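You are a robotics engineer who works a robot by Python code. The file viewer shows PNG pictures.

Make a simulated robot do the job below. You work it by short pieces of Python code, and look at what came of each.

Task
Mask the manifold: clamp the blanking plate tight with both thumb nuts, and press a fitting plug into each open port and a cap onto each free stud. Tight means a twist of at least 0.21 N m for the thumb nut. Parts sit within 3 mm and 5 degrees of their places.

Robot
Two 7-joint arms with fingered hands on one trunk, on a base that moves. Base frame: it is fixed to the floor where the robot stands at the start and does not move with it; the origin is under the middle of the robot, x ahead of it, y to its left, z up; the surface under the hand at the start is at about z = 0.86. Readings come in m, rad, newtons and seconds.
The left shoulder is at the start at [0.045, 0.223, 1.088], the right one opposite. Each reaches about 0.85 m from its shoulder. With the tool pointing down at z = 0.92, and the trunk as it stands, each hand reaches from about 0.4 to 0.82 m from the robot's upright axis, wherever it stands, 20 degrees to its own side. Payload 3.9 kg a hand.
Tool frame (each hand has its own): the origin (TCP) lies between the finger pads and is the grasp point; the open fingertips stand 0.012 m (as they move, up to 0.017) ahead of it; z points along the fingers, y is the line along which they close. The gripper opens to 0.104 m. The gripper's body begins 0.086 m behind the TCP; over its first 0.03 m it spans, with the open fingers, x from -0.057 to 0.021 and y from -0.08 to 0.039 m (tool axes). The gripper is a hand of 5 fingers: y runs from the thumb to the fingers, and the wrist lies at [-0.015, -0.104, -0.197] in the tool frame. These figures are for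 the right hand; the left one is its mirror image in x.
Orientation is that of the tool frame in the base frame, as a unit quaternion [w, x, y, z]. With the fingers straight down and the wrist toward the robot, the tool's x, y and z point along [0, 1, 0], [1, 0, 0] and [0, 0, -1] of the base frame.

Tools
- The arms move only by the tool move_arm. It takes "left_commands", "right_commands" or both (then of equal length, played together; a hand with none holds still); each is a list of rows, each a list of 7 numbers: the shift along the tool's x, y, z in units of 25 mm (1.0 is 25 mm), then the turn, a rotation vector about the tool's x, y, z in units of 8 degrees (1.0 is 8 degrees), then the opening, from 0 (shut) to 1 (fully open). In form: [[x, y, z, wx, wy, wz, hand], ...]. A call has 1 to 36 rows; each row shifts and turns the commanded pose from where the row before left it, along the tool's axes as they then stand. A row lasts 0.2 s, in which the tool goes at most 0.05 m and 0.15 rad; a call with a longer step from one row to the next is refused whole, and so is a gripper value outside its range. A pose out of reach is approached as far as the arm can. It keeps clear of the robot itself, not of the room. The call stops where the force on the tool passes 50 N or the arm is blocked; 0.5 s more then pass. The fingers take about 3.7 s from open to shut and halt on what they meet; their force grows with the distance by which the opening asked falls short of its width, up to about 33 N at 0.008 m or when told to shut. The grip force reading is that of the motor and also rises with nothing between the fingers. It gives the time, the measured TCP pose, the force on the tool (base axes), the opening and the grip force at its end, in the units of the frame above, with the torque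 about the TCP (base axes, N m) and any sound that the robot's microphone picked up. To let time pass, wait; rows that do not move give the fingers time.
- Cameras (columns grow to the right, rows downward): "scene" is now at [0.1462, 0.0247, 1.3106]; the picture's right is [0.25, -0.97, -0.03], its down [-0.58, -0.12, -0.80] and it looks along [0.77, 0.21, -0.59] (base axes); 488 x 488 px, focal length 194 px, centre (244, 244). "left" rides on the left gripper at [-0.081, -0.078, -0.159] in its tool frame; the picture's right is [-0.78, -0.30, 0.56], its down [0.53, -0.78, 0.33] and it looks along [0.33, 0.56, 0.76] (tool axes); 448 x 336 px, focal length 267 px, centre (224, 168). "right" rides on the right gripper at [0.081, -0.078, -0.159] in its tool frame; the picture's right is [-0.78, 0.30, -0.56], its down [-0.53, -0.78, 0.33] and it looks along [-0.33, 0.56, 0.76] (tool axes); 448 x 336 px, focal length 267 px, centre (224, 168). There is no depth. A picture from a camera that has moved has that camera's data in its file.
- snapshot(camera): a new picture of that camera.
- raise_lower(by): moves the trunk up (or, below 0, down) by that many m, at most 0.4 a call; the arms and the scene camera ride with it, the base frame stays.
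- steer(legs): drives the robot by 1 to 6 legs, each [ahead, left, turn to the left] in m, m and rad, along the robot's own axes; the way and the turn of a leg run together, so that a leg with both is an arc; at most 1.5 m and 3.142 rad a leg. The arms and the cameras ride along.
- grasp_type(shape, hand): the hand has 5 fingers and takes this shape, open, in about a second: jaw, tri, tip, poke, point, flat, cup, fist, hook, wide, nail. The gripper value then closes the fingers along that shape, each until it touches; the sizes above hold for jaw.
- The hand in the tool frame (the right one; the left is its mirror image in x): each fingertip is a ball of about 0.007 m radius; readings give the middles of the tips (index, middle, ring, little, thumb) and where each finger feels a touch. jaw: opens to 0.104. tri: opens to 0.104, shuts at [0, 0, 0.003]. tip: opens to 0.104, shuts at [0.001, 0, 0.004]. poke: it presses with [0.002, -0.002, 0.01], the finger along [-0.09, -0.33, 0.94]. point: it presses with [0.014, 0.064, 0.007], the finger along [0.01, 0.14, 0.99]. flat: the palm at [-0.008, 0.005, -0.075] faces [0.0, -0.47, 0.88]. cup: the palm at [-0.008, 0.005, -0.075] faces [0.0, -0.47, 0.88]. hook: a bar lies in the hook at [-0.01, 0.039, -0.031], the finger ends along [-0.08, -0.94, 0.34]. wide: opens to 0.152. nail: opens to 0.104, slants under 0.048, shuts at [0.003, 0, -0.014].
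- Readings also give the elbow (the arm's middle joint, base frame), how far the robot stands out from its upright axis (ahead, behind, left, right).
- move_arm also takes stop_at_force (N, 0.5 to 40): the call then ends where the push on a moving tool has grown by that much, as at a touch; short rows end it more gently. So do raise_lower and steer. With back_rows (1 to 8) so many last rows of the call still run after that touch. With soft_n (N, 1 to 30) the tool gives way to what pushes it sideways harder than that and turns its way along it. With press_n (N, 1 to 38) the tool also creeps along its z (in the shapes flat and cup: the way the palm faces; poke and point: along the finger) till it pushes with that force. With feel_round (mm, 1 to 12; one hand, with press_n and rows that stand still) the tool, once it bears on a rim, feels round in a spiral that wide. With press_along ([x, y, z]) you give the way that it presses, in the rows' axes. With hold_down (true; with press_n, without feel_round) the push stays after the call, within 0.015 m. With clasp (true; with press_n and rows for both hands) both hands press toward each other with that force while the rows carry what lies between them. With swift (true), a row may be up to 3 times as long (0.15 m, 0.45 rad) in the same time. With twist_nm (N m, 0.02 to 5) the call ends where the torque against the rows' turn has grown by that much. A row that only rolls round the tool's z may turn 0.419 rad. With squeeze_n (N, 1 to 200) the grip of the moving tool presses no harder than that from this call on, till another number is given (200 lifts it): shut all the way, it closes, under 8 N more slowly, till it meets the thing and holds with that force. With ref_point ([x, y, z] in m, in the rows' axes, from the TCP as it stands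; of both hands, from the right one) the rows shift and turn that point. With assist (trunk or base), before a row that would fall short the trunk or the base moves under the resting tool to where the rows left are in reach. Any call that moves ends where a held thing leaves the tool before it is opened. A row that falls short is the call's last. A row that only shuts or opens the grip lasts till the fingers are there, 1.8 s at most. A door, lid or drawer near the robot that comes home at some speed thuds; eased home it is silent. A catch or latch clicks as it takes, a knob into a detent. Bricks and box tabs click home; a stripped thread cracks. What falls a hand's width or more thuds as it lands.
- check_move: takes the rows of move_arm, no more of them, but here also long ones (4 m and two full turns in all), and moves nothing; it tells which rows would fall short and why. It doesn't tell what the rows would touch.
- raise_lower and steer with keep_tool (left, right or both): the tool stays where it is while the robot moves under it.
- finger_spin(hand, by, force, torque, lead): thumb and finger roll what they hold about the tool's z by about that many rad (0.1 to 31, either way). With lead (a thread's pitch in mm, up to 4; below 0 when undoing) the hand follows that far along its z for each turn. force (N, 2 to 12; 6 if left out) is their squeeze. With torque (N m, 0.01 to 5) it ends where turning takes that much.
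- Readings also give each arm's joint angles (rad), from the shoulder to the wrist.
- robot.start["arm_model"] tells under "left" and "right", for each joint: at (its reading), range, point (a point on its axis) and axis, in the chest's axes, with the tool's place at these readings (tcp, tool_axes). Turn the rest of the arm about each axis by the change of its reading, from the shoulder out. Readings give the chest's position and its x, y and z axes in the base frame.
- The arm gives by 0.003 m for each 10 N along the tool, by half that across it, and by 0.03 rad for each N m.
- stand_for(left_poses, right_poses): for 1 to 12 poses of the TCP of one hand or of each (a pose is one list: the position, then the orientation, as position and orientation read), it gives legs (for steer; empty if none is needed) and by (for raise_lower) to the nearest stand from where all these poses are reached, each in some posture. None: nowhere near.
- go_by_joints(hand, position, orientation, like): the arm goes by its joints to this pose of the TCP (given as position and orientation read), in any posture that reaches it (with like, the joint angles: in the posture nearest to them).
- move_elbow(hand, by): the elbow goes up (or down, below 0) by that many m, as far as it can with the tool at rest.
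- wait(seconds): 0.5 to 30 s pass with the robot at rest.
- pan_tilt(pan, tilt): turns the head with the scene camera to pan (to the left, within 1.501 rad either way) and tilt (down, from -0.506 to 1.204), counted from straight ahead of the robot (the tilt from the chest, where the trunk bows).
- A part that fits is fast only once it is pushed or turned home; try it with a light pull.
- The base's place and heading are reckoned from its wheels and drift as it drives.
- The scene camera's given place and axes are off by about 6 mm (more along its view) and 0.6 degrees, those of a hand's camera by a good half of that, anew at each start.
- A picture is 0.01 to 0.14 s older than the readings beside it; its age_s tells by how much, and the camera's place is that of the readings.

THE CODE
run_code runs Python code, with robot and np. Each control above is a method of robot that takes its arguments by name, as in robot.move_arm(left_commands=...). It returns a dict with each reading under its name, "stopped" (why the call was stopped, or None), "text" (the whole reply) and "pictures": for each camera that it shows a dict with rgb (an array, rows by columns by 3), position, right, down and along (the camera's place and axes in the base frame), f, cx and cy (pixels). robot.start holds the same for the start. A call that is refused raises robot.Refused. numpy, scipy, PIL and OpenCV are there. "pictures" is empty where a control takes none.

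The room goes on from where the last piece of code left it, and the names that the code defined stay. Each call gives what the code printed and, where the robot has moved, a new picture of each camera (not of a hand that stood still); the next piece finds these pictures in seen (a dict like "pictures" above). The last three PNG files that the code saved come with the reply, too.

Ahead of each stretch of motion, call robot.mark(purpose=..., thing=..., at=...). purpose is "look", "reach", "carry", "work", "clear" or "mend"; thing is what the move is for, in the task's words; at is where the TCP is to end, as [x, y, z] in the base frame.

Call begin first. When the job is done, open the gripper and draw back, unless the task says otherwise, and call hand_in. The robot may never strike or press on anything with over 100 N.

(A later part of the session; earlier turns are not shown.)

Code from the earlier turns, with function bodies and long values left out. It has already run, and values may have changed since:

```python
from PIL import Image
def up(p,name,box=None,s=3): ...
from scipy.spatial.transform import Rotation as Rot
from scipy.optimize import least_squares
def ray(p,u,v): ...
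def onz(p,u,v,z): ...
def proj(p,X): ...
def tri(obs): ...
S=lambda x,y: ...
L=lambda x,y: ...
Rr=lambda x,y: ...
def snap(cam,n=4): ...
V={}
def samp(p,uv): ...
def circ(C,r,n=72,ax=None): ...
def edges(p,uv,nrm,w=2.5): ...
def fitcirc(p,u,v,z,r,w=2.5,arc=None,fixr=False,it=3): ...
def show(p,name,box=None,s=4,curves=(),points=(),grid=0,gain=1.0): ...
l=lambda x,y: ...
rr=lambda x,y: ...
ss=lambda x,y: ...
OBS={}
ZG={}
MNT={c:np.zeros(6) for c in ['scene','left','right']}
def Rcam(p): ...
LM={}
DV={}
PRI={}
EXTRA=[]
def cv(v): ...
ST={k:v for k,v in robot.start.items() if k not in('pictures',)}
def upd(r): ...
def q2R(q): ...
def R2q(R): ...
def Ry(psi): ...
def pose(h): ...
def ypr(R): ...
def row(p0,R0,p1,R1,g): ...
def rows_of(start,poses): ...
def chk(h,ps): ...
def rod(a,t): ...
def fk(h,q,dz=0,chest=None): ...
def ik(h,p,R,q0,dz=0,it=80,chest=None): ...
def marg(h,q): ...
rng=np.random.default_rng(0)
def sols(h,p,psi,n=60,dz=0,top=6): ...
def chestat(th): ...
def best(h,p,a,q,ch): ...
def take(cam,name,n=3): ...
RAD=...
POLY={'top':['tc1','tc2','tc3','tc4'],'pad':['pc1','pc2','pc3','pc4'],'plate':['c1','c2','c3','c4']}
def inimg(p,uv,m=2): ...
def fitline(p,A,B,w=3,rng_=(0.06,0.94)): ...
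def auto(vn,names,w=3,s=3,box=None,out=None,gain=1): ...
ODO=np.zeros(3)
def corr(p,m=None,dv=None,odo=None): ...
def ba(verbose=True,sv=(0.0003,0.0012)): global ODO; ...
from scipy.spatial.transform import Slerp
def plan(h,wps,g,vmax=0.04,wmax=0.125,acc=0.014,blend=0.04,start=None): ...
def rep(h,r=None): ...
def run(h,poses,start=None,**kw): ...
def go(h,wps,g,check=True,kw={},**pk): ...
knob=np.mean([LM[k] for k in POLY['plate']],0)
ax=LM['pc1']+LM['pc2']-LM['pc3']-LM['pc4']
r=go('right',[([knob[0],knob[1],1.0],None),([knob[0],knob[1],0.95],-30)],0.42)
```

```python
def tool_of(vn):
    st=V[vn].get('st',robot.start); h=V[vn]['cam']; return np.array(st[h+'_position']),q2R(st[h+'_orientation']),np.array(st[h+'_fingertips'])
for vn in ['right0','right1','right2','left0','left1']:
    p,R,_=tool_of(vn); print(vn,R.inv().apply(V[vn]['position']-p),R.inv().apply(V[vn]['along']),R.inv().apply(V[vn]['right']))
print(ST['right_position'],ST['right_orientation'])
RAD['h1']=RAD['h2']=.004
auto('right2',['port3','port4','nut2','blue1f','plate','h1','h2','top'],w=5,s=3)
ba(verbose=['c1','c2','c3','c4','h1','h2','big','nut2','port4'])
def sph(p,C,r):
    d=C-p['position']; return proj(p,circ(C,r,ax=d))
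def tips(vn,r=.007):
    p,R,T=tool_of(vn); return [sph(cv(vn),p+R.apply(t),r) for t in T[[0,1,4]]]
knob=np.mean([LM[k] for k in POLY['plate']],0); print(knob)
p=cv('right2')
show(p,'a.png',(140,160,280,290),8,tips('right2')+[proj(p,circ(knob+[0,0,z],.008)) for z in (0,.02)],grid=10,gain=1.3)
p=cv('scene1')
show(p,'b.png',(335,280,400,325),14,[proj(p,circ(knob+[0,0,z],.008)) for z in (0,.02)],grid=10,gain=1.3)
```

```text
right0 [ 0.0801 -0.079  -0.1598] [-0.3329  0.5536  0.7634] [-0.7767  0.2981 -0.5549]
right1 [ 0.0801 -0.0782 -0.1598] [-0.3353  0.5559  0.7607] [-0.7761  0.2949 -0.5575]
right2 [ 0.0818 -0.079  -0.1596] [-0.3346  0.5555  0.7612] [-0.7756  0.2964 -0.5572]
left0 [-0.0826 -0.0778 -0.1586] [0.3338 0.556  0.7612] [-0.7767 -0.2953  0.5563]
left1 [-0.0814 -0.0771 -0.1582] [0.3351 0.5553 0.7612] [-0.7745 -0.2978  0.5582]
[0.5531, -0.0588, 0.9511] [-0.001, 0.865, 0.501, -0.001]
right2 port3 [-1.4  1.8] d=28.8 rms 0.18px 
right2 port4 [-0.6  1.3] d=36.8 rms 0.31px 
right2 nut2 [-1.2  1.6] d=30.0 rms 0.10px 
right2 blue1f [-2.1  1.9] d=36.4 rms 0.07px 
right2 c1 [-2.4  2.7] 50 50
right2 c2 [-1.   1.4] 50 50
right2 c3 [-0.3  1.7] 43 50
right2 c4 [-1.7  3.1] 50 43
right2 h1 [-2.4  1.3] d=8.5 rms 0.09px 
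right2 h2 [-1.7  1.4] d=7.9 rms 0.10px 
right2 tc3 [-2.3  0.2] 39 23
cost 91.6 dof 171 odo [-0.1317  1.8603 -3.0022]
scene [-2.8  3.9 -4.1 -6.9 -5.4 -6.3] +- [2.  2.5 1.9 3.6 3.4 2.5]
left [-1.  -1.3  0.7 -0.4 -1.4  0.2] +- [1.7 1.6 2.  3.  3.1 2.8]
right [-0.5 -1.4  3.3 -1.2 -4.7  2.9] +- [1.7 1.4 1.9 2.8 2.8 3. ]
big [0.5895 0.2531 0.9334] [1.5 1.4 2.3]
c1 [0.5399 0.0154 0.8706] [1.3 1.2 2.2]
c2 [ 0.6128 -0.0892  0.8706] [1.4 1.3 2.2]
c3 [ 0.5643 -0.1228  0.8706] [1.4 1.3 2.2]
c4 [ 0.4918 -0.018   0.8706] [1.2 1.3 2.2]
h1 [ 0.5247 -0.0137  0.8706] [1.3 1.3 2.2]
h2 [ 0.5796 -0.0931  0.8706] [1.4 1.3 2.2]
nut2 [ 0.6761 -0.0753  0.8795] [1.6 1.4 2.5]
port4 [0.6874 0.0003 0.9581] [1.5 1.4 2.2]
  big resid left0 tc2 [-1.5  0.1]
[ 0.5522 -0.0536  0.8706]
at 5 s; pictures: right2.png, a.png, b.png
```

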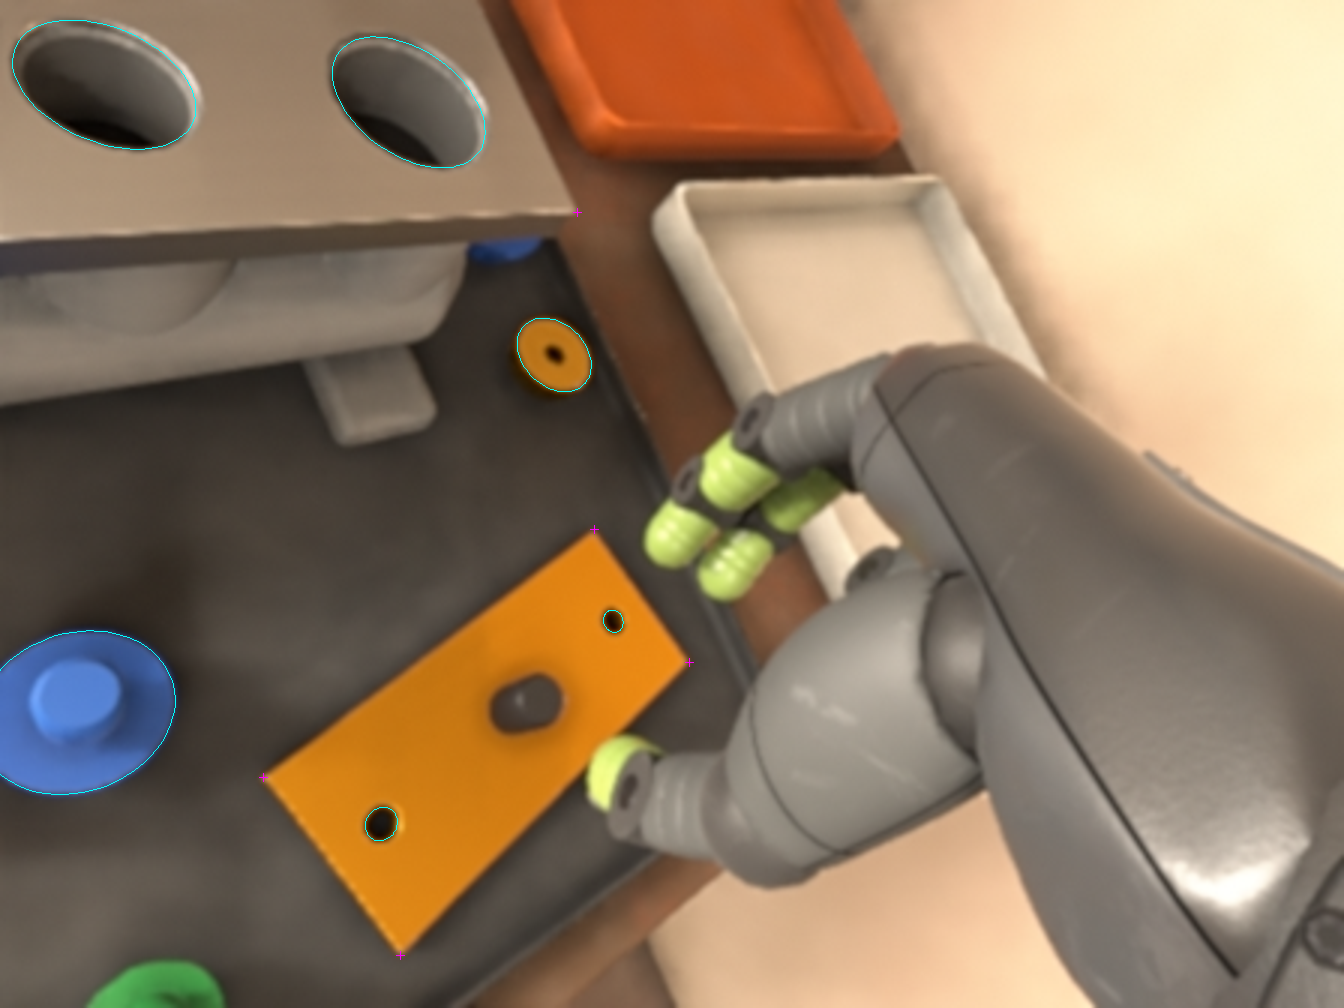

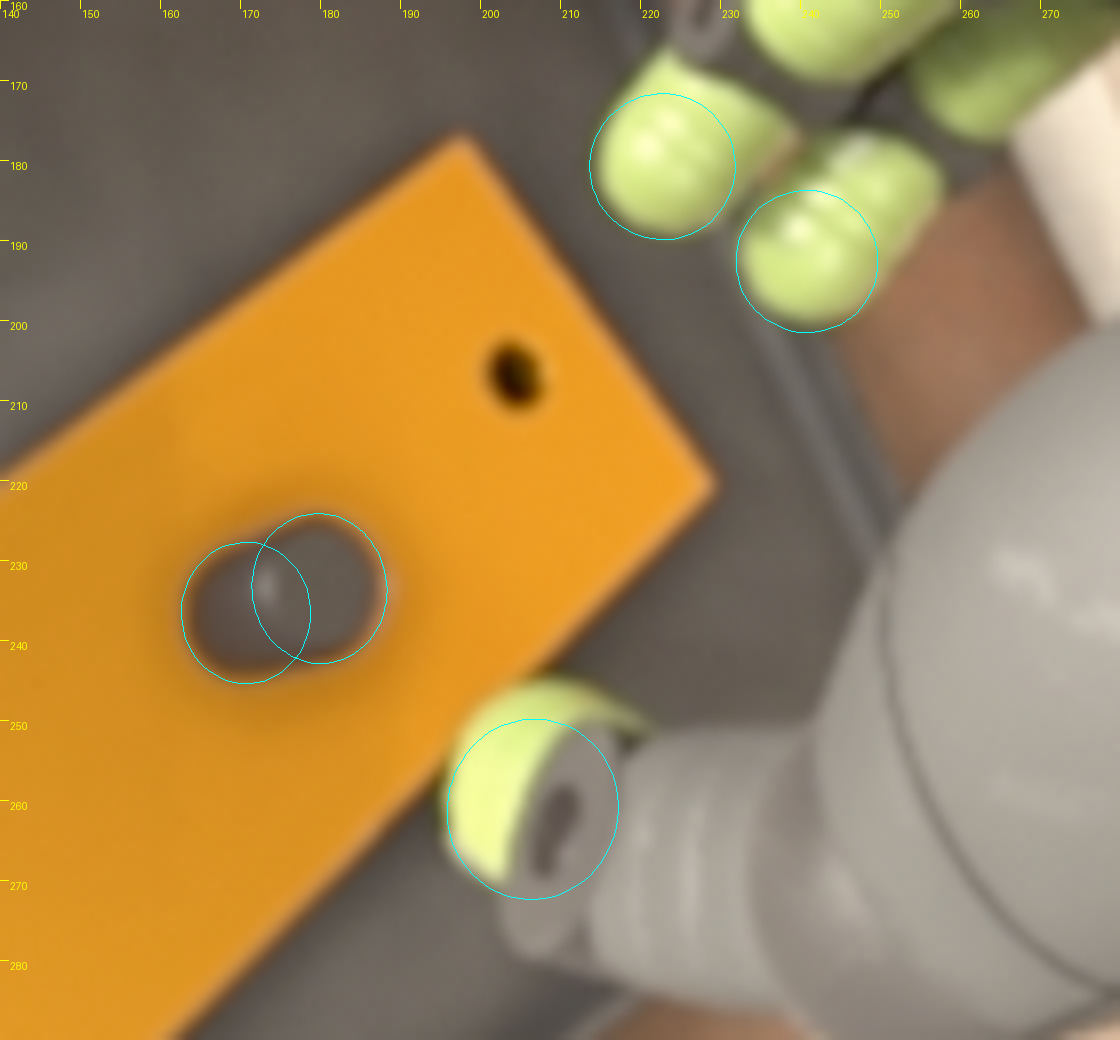

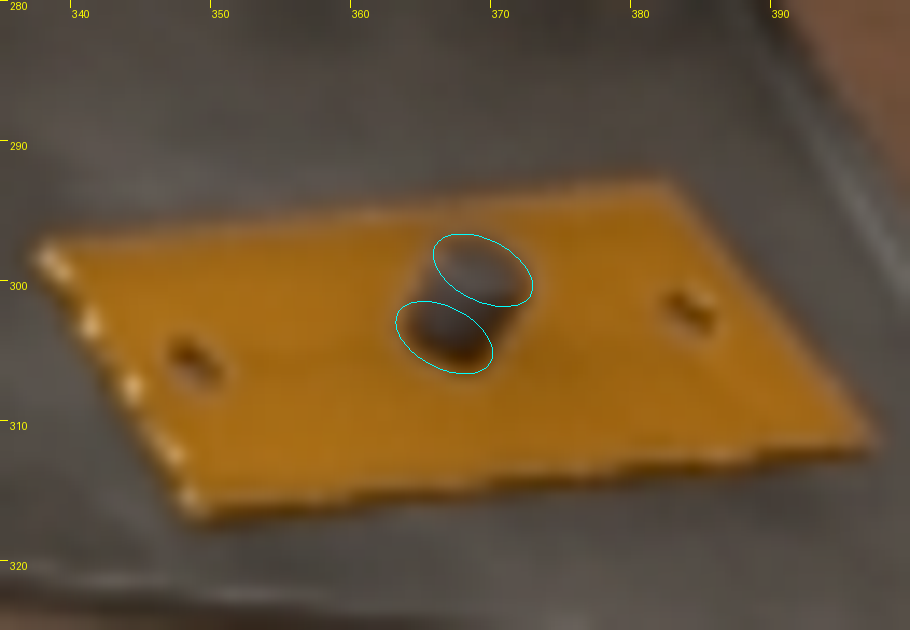

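```python
for vn in ['right0','right1','left0','left1','scene0','scene1','scene2']: print(vn,V[vn]['position'],np.hypot(*V[vn]['position'][:2]),V[vn]['along'],V[vn]['right'][2])
tgt=np.array([knob[0],knob[1],0.8848])-Ry(-30).apply([0,0.0017,0]); print(tgt)
r=go('right',[([tgt[0],tgt[1],0.915],None),(tgt,-30)],0.33,vmax=0.022,acc=0.008)
take('right','right3')
show(cv('right3'),'a.png',(60,130,330,336),4.5,tips('right3')+[proj(cv('right3'),circ(knob+[0,0,z],.008)) for z in (0,.02)]+[proj(cv('right3'),np.array([LM[k] for k in POLY['plate']]))])
```

```text
right0 [ 0.4546 -0.0327  1.3908] 0.45577456050113196 [ 0.5536 -0.3329 -0.7634] 0.5549
right1 [0.4468 0.0845 1.3908] 0.4547202326705949 [ 0.6212 -0.1847 -0.7616] 0.5585
left0 [0.3218 0.1805 1.2935] 0.36896543198516574 [ 0.5549  0.3327 -0.7625] -0.5548
left1 [0.2646 0.2584 1.2922] 0.36984283148386154 [ 0.4528  0.4627 -0.7622] -0.555
scene0 [0.1462 0.0247 1.3106] 0.1482718112117067 [ 0.7749  0.2148 -0.5945] -0.0293
scene1 [0.1344 0.0621 1.3106] 0.14805326744114766 [ 0.6949  0.4048 -0.5944] -0.0285
scene2 [0.135  0.0607 1.311 ] 0.1480185461352732 [ 0.6951  0.4047 -0.5941] -0.0295
[ 0.5507 -0.0528  0.8848]
t 6.5 right [ 0.5491 -0.051   0.8857] ypr [-29.8   0.1  -0.1] F [1.7, -0.6, 0.4] T [-0.01, -0.02, -0.02] w 0.0365 gf 0.1
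   right_touch : [[0.0061, 0.0194, 0.0046], [-0.0059, 0.0196, 0.0036], None, None, None]
   right joints allow a turn about the tool's z of : [4.712, -1.396]
at 6 s; pictures: scene, right, a.png
```

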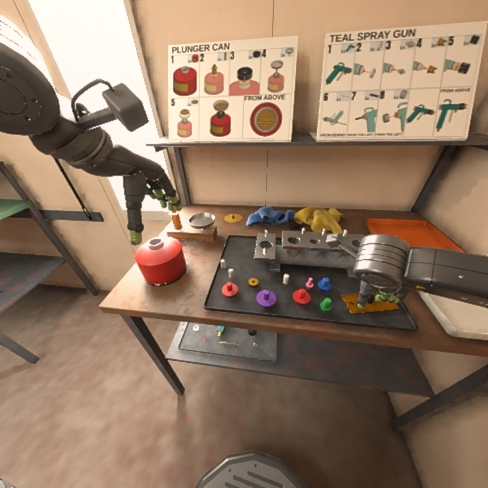

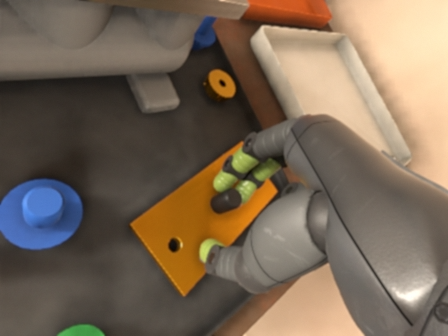

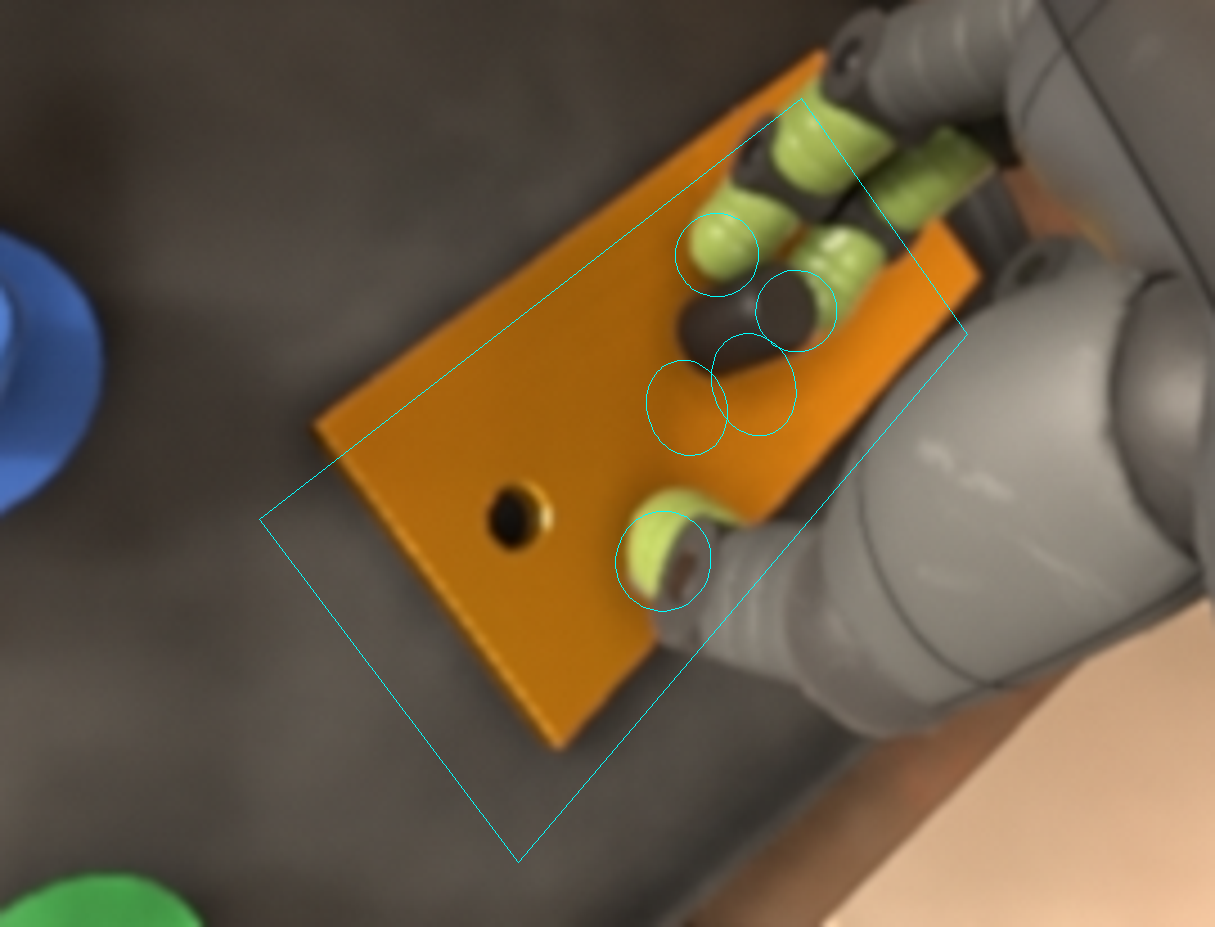

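```python
p=cv('right3')
show(p,'a.png',None,3,[proj(p,circ(LM[n],RAD[n])) for n in ['blue1f','greenf','nut2','blue2f']]+[proj(p,np.array([LM[k] for k in POLY['plate']]))]+[proj(p,np.array([LM['tc3']+(LM['tc2']-LM['tc3'])*.3,LM['tc3'],LM['tc4'],LM['tc3']]))])
take('scene','scene3')
p=cv('scene3')
show(p,'b.png',(200,200,460,340),5,[proj(p,circ(LM[n],RAD[n])) for n in ['blue1f','greenf','nut1','red1f','purplef','big']]+[proj(p,np.array([LM[k] for k in POLY['plate']]))])
pp,R,_=tool_of('right3'); print(R.inv().apply(V['right3']['position']-pp)); print(r['text'])
print(fk('right',ST['right_joint angles'])[0])
```

```text
[ 0.081  -0.0772 -0.16  ]
time_s: 6.5
left_position: [0.3195, 0.3543, 1.1337]
left_orientation: [0.0, 0.611, 0.791, -0.001]
left_force: [0.6, -0.5, 0.0]
left_ft_torque: [0.01, 0.01, 0.02]
left_gripper_width: 0.1038
left_finger_force: 0.1
left_shape: jaw
left_fingertips: [[-0.0062, 0.0581, 0.0029], [0.0109, 0.0585, 0.0038], [0.028, 0.0605, 0.0004], [0.0431, 0.0573, -0.0191], [0.0001, -0.0594, 0.0017]]
left_joint angles: [0.14, 2.278, 0.527, 2.084, 1.984, -1.127, 0.817]
left_elbow: [-0.0627, 0.4659, 1.3089]
right_position: [0.5491, -0.051, 0.8857]
right_orientation: [0.0, 0.865, 0.501, -0.001]
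right_force: [1.7, -0.6, 0.4]
right_ft_torque: [-0.01, -0.02, -0.02]
right_gripper_width: 0.0365
right_finger_force: 0.1
right_shape: tri
right_fingertips: [[0.009, 0.0255, 0.0039], [-0.0087, 0.0246, 0.0038], [-0.0249, -0.0071, -0.0564], [-0.0358, -0.0077, -0.0613], [0.0005, -0.0246, 0.0027]]
right_touch: [[0.0061, 0.0194, 0.0046], [-0.0059, 0.0196, 0.0036], -, -, -]
right_joint angles: [1.845, 0.641, -1.773, 1.895, -2.068, 1.714, -1.127]
right_elbow: [0.4113, -0.3068, 1.1262]
right joints allow a turn about the tool's z of: [4.712, -1.396]
trunk travel left (down, up): [-0.208, 0.183]
robot x, y, heading: [-0.0007, 0.0007, 0.256]
stands out: [0.569, 0.411, 0.546, 0.471]
chest position: [0.007, 0.0024, 1.0927]
chest axes: [[0.9601, 0.2519, -0.1214], [-0.2539, 0.9672, -0.0003], [0.1173, 0.0311, 0.9926]]
head pan, tilt: [0.25, 0.518]
[ 0.5507 -0.0518  0.8875]
at 6 s; pictures: a.png, b.png
```

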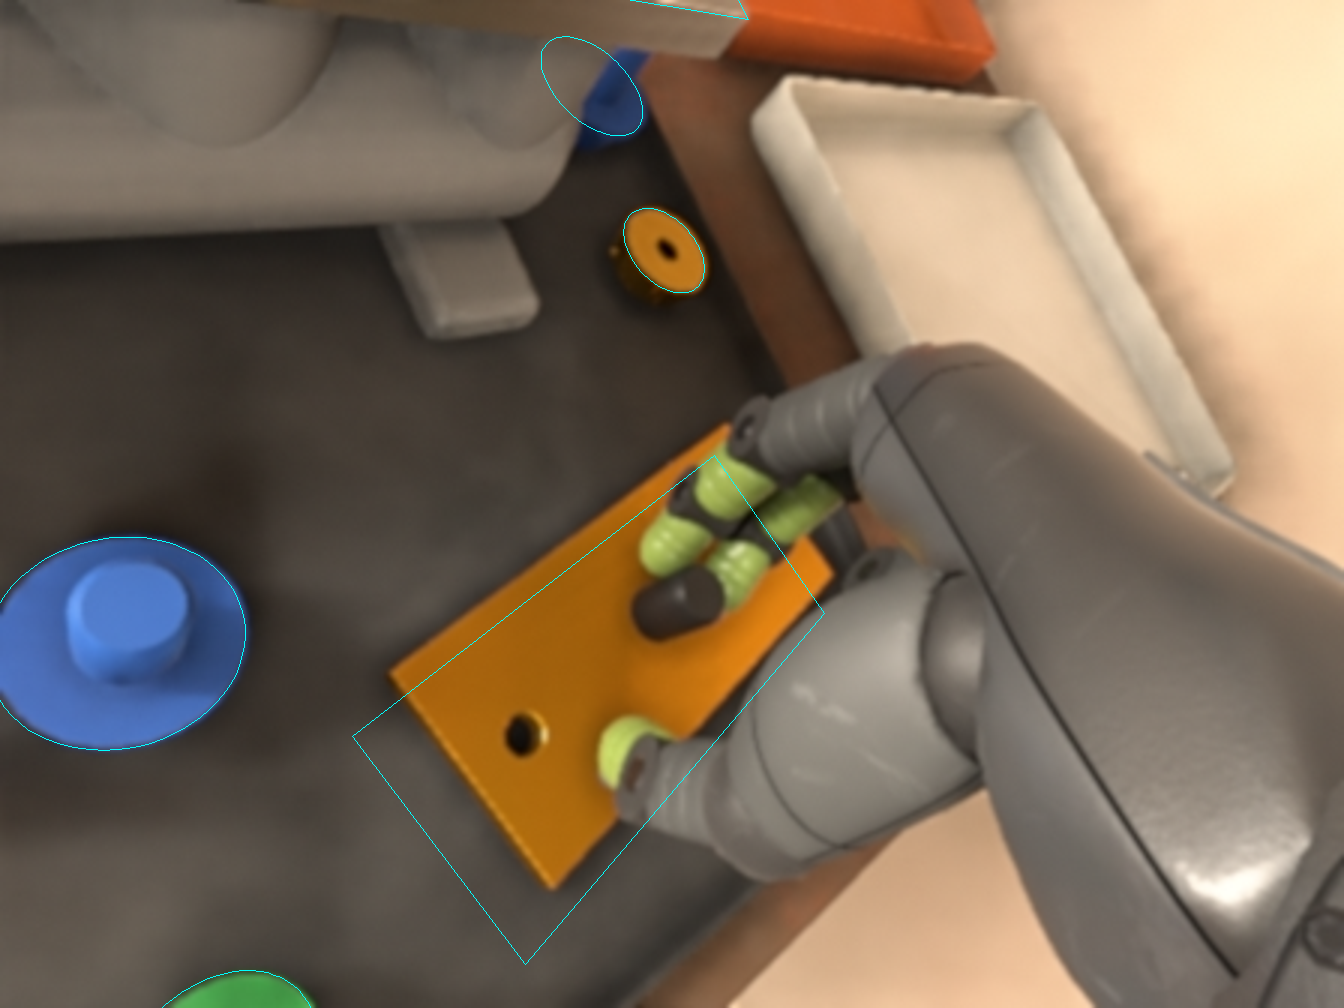

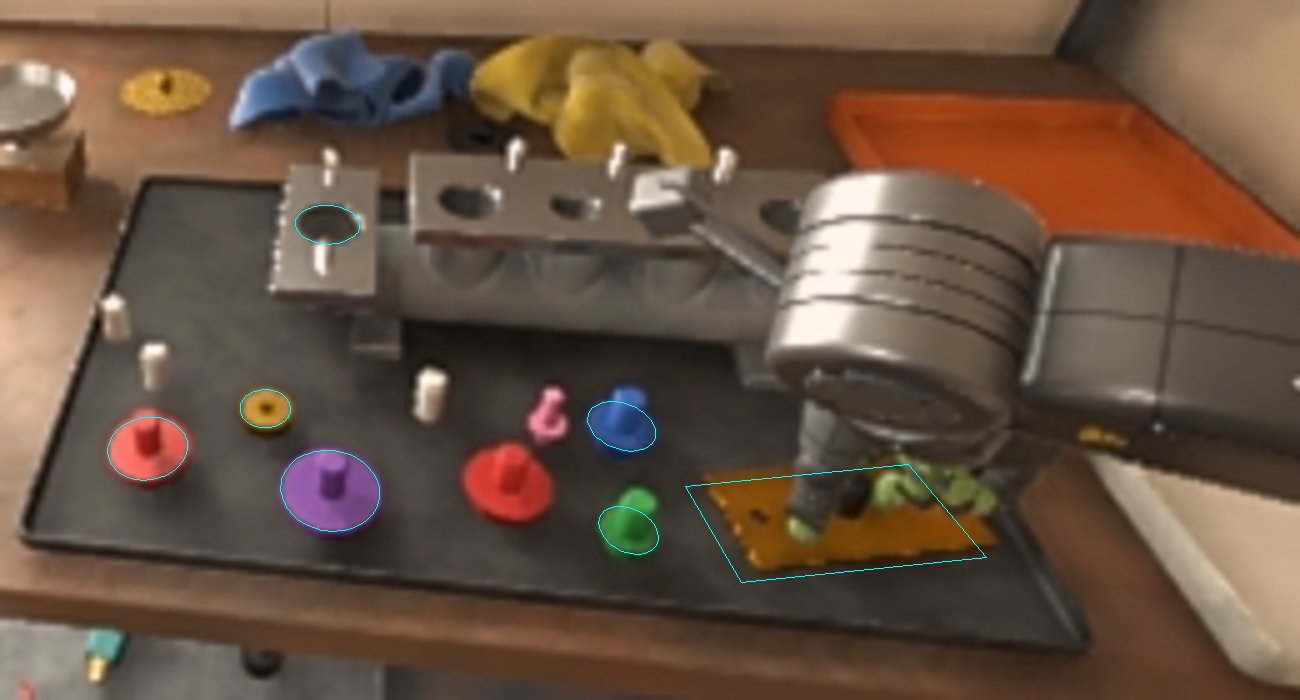

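```python
p2,R2,_=tool_of('right2')
for x in plan('right',[([tgt[0],tgt[1],0.915],None),(tgt,-30)],0.33,vmax=0.022,acc=0.008,start=(p2,R2)): print(x[0],ypr(x[1]))
auto('right3',['nut2','blue1f'],s=1,out='/tmp/x.png')
ba(verbose=['c1','c2','c3','c4','h1','h2','big','nut2','port4','blue1f'])
PL=np.linalg.norm(LM['c2']+LM['c3']-LM['c1']-LM['c4'])/4; PW=np.linalg.norm(LM['c2']+LM['c1']-LM['c3']-LM['c4'])/4; PH=np.linalg.norm(LM['h1']-LM['h2'])/2
print(PL,PW,PH)
def seg(A,B,n=40,a=.04,b=.96): return np.array(A)+(np.array(B)-np.array(A))*np.linspace(a,b,n)[:,None]
def fitmodel(p,curves,x0,free,ws=(5,3,1.5,1.5),gmin=6,mask=None,prior=None):
    """curves(x)-> list of Nx3 world polylines; edge fit of the free parameters"""
    x=np.array(x0,float); free=list(free)
    for w in ws:
        cs=[proj(p,c) for c in curves(x)]
        N=np.concatenate([(lambda t:np.stack([t[:,1],-t[:,0]],1)/np.linalg.norm(t,axis=1)[:,None])(np.gradient(c,axis=0)) for c in cs]); uv=np.concatenate(cs)
        e,g=edges(p,uv,N,w); ok=(g>gmin)&inimg(p,uv,3)
        if mask is not None: ok&=mask(uv)
        def f(y):
            xx=x.copy(); xx[free]=y; u=np.concatenate([proj(p,c) for c in curves(xx)]); r=((u-e)*N).sum(1)[ok]
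            return r if prior is None else np.r_[r,prior(xx)]
        s=least_squares(f,x[free],loss='cauchy',f_scale=0.15*w+0.1,x_scale=1e-3); x[free]=s.x
    print('fit n',ok.sum(),'med',np.round(np.median(np.abs(s.fun)),2),'sd',np.round(0.4*np.sqrt(np.diag(np.linalg.pinv(s.jac.T@s.jac)))*1000,2))
    return x
def plateR(x): return Rot.from_rotvec([x[4],x[5],0])*Rot.from_euler('z',x[3])
def platec(x,full=False):
    c=[[-PL,PW,0],[PL,PW,0],[PL,-PW,0],[-PL,-PW,0]]
    cs=[seg(c[0],c[1],60),seg(c[3],c[0]),seg(c[3],c[2],10,.02,.16),seg(c[3],c[2],10,.42,.56),seg(c[3],c[2],8,.85,.97),seg(c[2],c[1],8,.04,.22),circ([-PH,0,0],.0042,24)]
    if full: cs=[np.array(c),circ([-PH,0,0],.0042,24),circ([PH,0,0],.0042,24),circ([0,0,0],.008),circ([0,0,.02],.008)]
    return [x[:3]+plateR(x).apply(k) for k in cs]
p=cv('right3')
a=onz(p,130,224.4,LM['c1'][2]);b=onz(p,184,296.7,LM['c1'][2]);c=onz(p,278,191,LM['c1'][2])
x0=np.r_[(a+c)/2,np.arctan2(*(c-b)[[1,0]]),0,0]; print(x0)
xp=fitmodel(p,platec,x0,range(6)); print(xp,np.degrees(xp[3:]))
xp=fitmodel(p,platec,x0,[0,1,3]); print(xp,np.degrees(xp[3:]))
pp,R,_=tool_of('right3'); print('in tool',R.inv().apply(xp[:3]-pp))
show(p,'a.png',(100,120,300,310),6,[proj(p,c) for c in platec(xp,True)])
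```

```text
[ 0.5526 -0.0575  0.9436] [-29.86     0.1388  -0.037 ]
[ 0.5516 -0.055   0.9286] [-29.8961   0.103   -0.0275]
[ 0.5508 -0.0529  0.9077] [-29.9459   0.0537  -0.0144]
[ 0.5507 -0.0528  0.8924] [-29.982    0.0179  -0.0048]
[ 0.5507 -0.0528  0.8848] [-30.   0.   0.]
right3 nut2 [ 0.3 -1. ] d=29.8 rms 0.12px 
right3 blue1f [ 0.1 -0.6] d=36.2 rms 0.08px 
cost 92.8 dof 175 odo [-0.1157  1.9122 -3.0481]
scene [-2.8  3.8 -4.1 -7.  -5.2 -6.4] +- [2.  2.5 1.9 3.5 3.4 2.5]
left [-0.9 -1.4  0.6 -0.4 -1.2  0.1] +- [1.7 1.6 2.  3.  3.1 2.8]
right [-0.7 -1.3  3.  -1.2 -4.   2.8] +- [1.6 1.4 1.9 2.7 2.7 2.9]
big [0.5893 0.2528 0.9336] [1.5 1.4 2.3]
blue1f [0.5584 0.0544 0.8801] [1.3 1.2 2.3]
c1 [0.5398 0.0153 0.8709] [1.2 1.2 2.2]
c2 [ 0.6126 -0.0893  0.8709] [1.4 1.3 2.2]
c3 [ 0.5641 -0.1229  0.8709] [1.3 1.3 2.2]
c4 [ 0.4917 -0.0181  0.8709] [1.2 1.3 2.2]
h1 [ 0.5246 -0.0138  0.8709] [1.2 1.3 2.2]
h2 [ 0.5794 -0.0932  0.8709] [1.3 1.3 2.2]
nut2 [ 0.6758 -0.0754  0.88  ] [1.5 1.4 2.3]
port4 [0.6872 0.0002 0.9584] [1.4 1.4 2.2]
  big resid left0 tc2 [-1.5  0.1]
0.0637309238505673 0.029384093797993928 0.04827198637700183
[ 0.5644 -0.0606  0.8709 -0.9659  0.      0.    ]
fit n 160 med 0.1 sd [0.06 0.13 0.32 1.07 4.74 6.91]
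[ 0.5643 -0.0605  0.8707 -0.9655 -0.0053  0.0005] [-55.3193  -0.302    0.0308]
fit n 160 med 0.1 sd [0.04 0.04 1.01]
[ 0.5643 -0.0604  0.8709 -0.9659  0.      0.    ] [-55.3393   0.       0.    ]
in tool [-0.0005  0.0178  0.0148]
at 6 s; pictures: x.png, a.png
```

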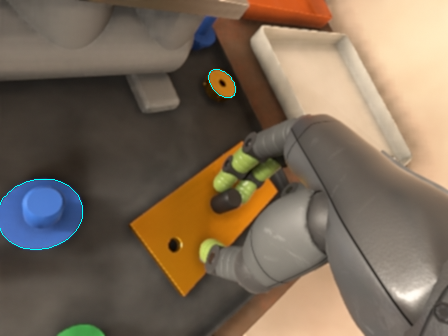

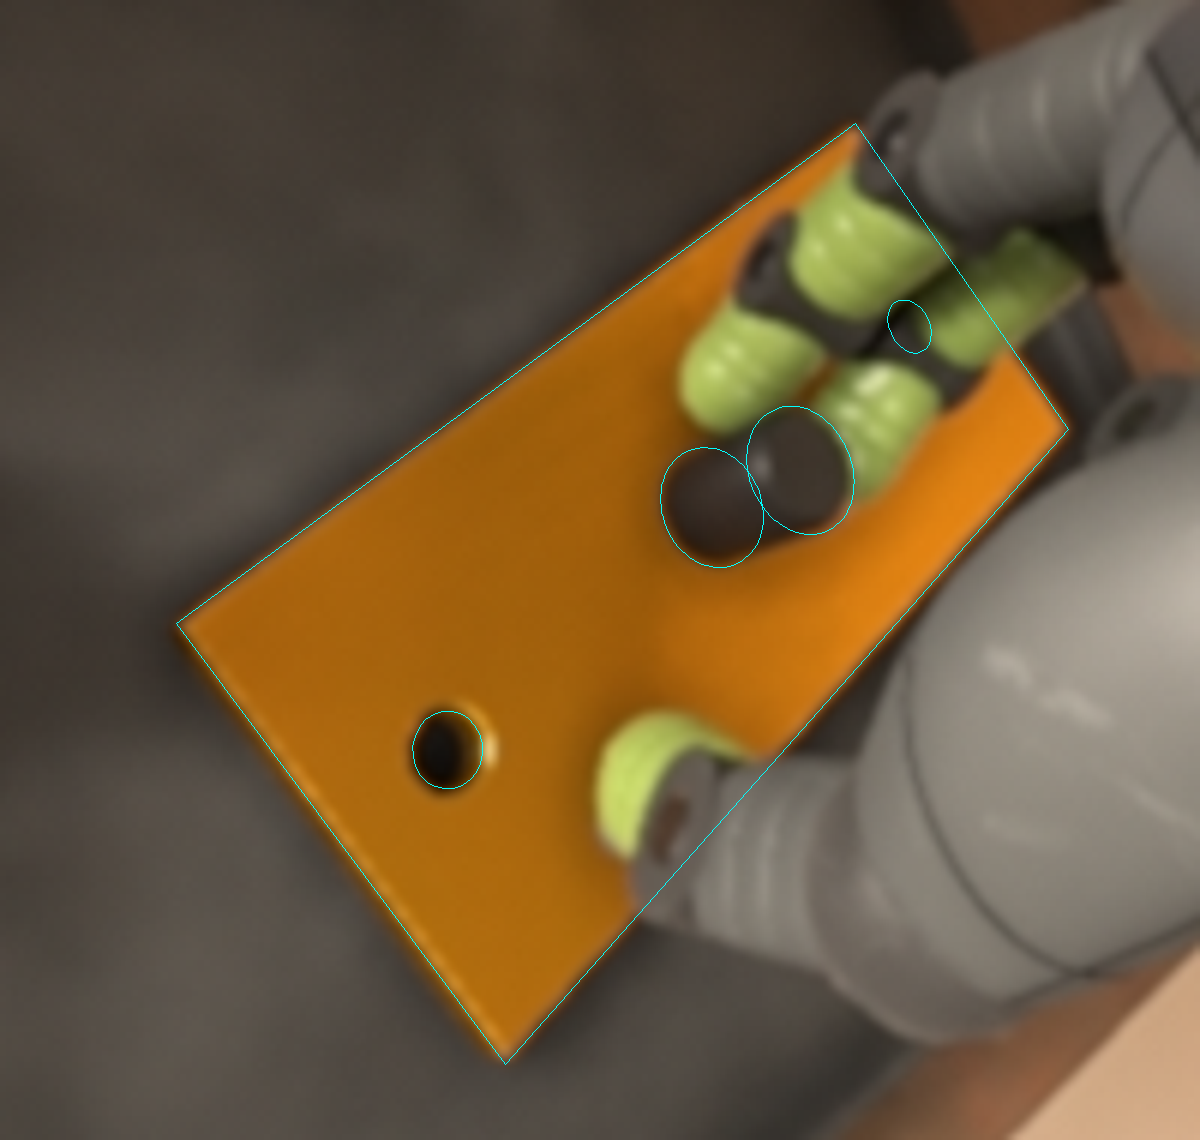

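```python
robot.mark(purpose='reach',thing='blanking plate',at=[0.561,-0.058,0.885])
r=upd(robot.move_arm(right_commands=[[0,.25,.01,0,0,0,0.25],[0,.25,.01,0,0,0,0.2],[0,0,0,0,0,0,0]],squeeze_n=20)); rep('right',r); print(ST['right_fingertips'])
take('right','right4')
def nominal(h):
    sx=1 if h=='right' else -1
    al=np.array([-0.3343*sx,0.5553,0.7615]); ri=np.array([-0.7759,0.2965*sx,-0.5568*sx]); al/=np.linalg.norm(al); ri-=al*(ri@al); ri/=np.linalg.norm(ri)
    return np.array([0.081*sx,-0.078,-0.159]),np.stack([ri,np.cross(al,ri),al],1)
def vtool(vn):
    q=corr(V[vn],np.zeros(6),DV.get(vn)); t,M=nominal(q['cam']); R=np.stack([q['right'],q['down'],q['along']],1)@M.T
    return q['position']-R@t,Rot.from_matrix(R)
def tcam(vn,m=None):
    p=V[vn]; t,M=nominal(p['cam']); q=dict(p); q.pop('old',None); q['position']=t; q['R0']=M
    return corr(q,m)
def tips(vn,r=.007): return [sph(tcam(vn),t,r) for t in tool_of(vn)[2][[0,1,4]]]
for vn in ['right2','right3','right4']: print(vn,vtool(vn)[0],tool_of(vn)[0])
ims=[show(V[vn],None,(185,160,265,280),6,tips(vn),grid=10) for vn in ['right2','right3','right4']]
def hcat(ims,name):
    im=Image.new('RGB',(sum(i.width for i in ims),max(i.height for i in ims)));x=0
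    for i in ims: im.paste(i,(x,0));x+=i.width
    im.save(name)
hcat(ims,'a.png')
```

```text
t 7.9 right [ 0.5598 -0.0583  0.8858] ypr [-29.8   0.1  -0.1] F [-0.2, 0.8, 0.5] T [0.02, -0.01, -0.01] w 0.0168 gf 19.9
   right_touch : [[0.0046, 0.0095, 0.0021], [-0.0056, 0.0115, 0.0042], None, None, [0.0002, -0.0029, 0.0008]]
   right joints allow a turn about the tool's z of : [4.712, -1.396]
[[0.0091, 0.0129, 0.0028], [-0.0099, 0.014, 0.0013], [-0.0246, -0.0072, -0.0635], [-0.0361, -0.0073, -0.0686], [0.0007, -0.0062, 0.0001]]
right2 [ 0.5527 -0.058   0.9519] [ 0.5531 -0.0588  0.9511]
right3 [ 0.5497 -0.0512  0.8866] [ 0.5491 -0.051   0.8857]
right4 [ 0.5599 -0.0569  0.8857] [ 0.5598 -0.0583  0.8858]
at 8 s; pictures: scene, right, a.png
```

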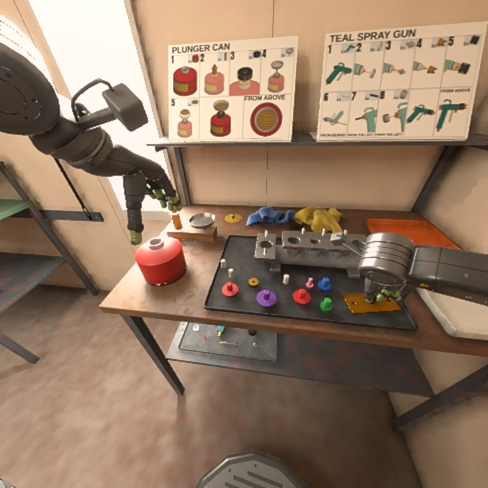

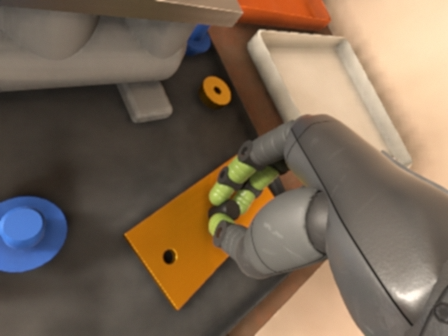

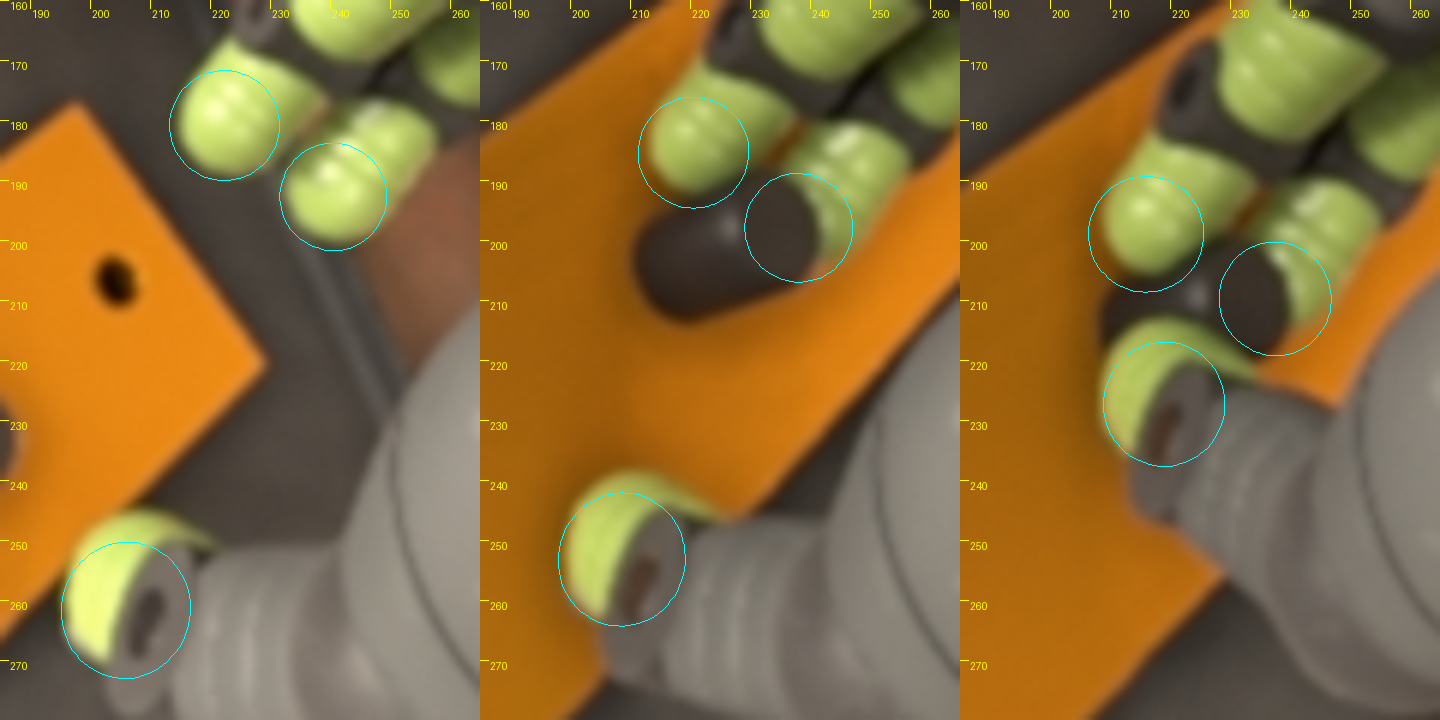

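```python
auto('right4',['nut2','blue1f'],s=1,out='/tmp/x.jpg')
padc=np.mean([LM[k] for k in POLY['pad']],0); print(padc)
uA=np.array([np.cos(np.radians(21.3)),np.sin(np.radians(21.3)),0]); uL=np.array([-uA[1],uA[0],0])
robot.mark(purpose='carry',thing='blanking plate',at=[float(padc[0]),float(padc[1]),0.953])
p0,_=pose('right')
w=padc-0.06*uL-0.025*uA; w[2]=1.015
r=go('right',[(p0+[0,0,0.05],-30),([0.555,0.0,1.0],None),(w,46.5)],0)
print(ST['right_fingertips'],ST['right_joint angles'])
take('right','right5');take('scene','scene5');take('left','left5')
show(V['right5'],'a.png',None,3)
show(V['left5'],'b.png',(250,0,448,200),5)
```

```text
right4 nut2 [-0.1  2.2] d=29.3 rms 0.14px 
right4 blue1f [0.4 1.2] d=35.9 rms 0.07px 
[0.5896 0.2524 0.9336]
t 11.9 right [0.5891 0.1868 1.0143] ypr [46.1 -0.1 -0.2] F [0.0, 0.1, -0.6] T [0.03, 0.01, 0.02] w 0.0133 gf 20.0
   right_touch : [[0.0051, 0.0096, 0.0036], [-0.0074, 0.0117, 0.0044], None, None, [0.0002, -0.0021, 0.0009]]
   right joints allow a turn about the tool's z of : [1.571, -0.175]
[[0.0081, 0.0124, 0.0036], [-0.01, 0.0158, 0.0027], [-0.0253, -0.0034, -0.0662], [-0.0366, -0.0054, -0.0705], [0.0006, -0.0067, 0.0004]] [1.904, 0.232, -1.506, 1.227, -1.714, 1.169, -2.639]
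at 12 s; pictures: scene, right, a.png, b.png
```

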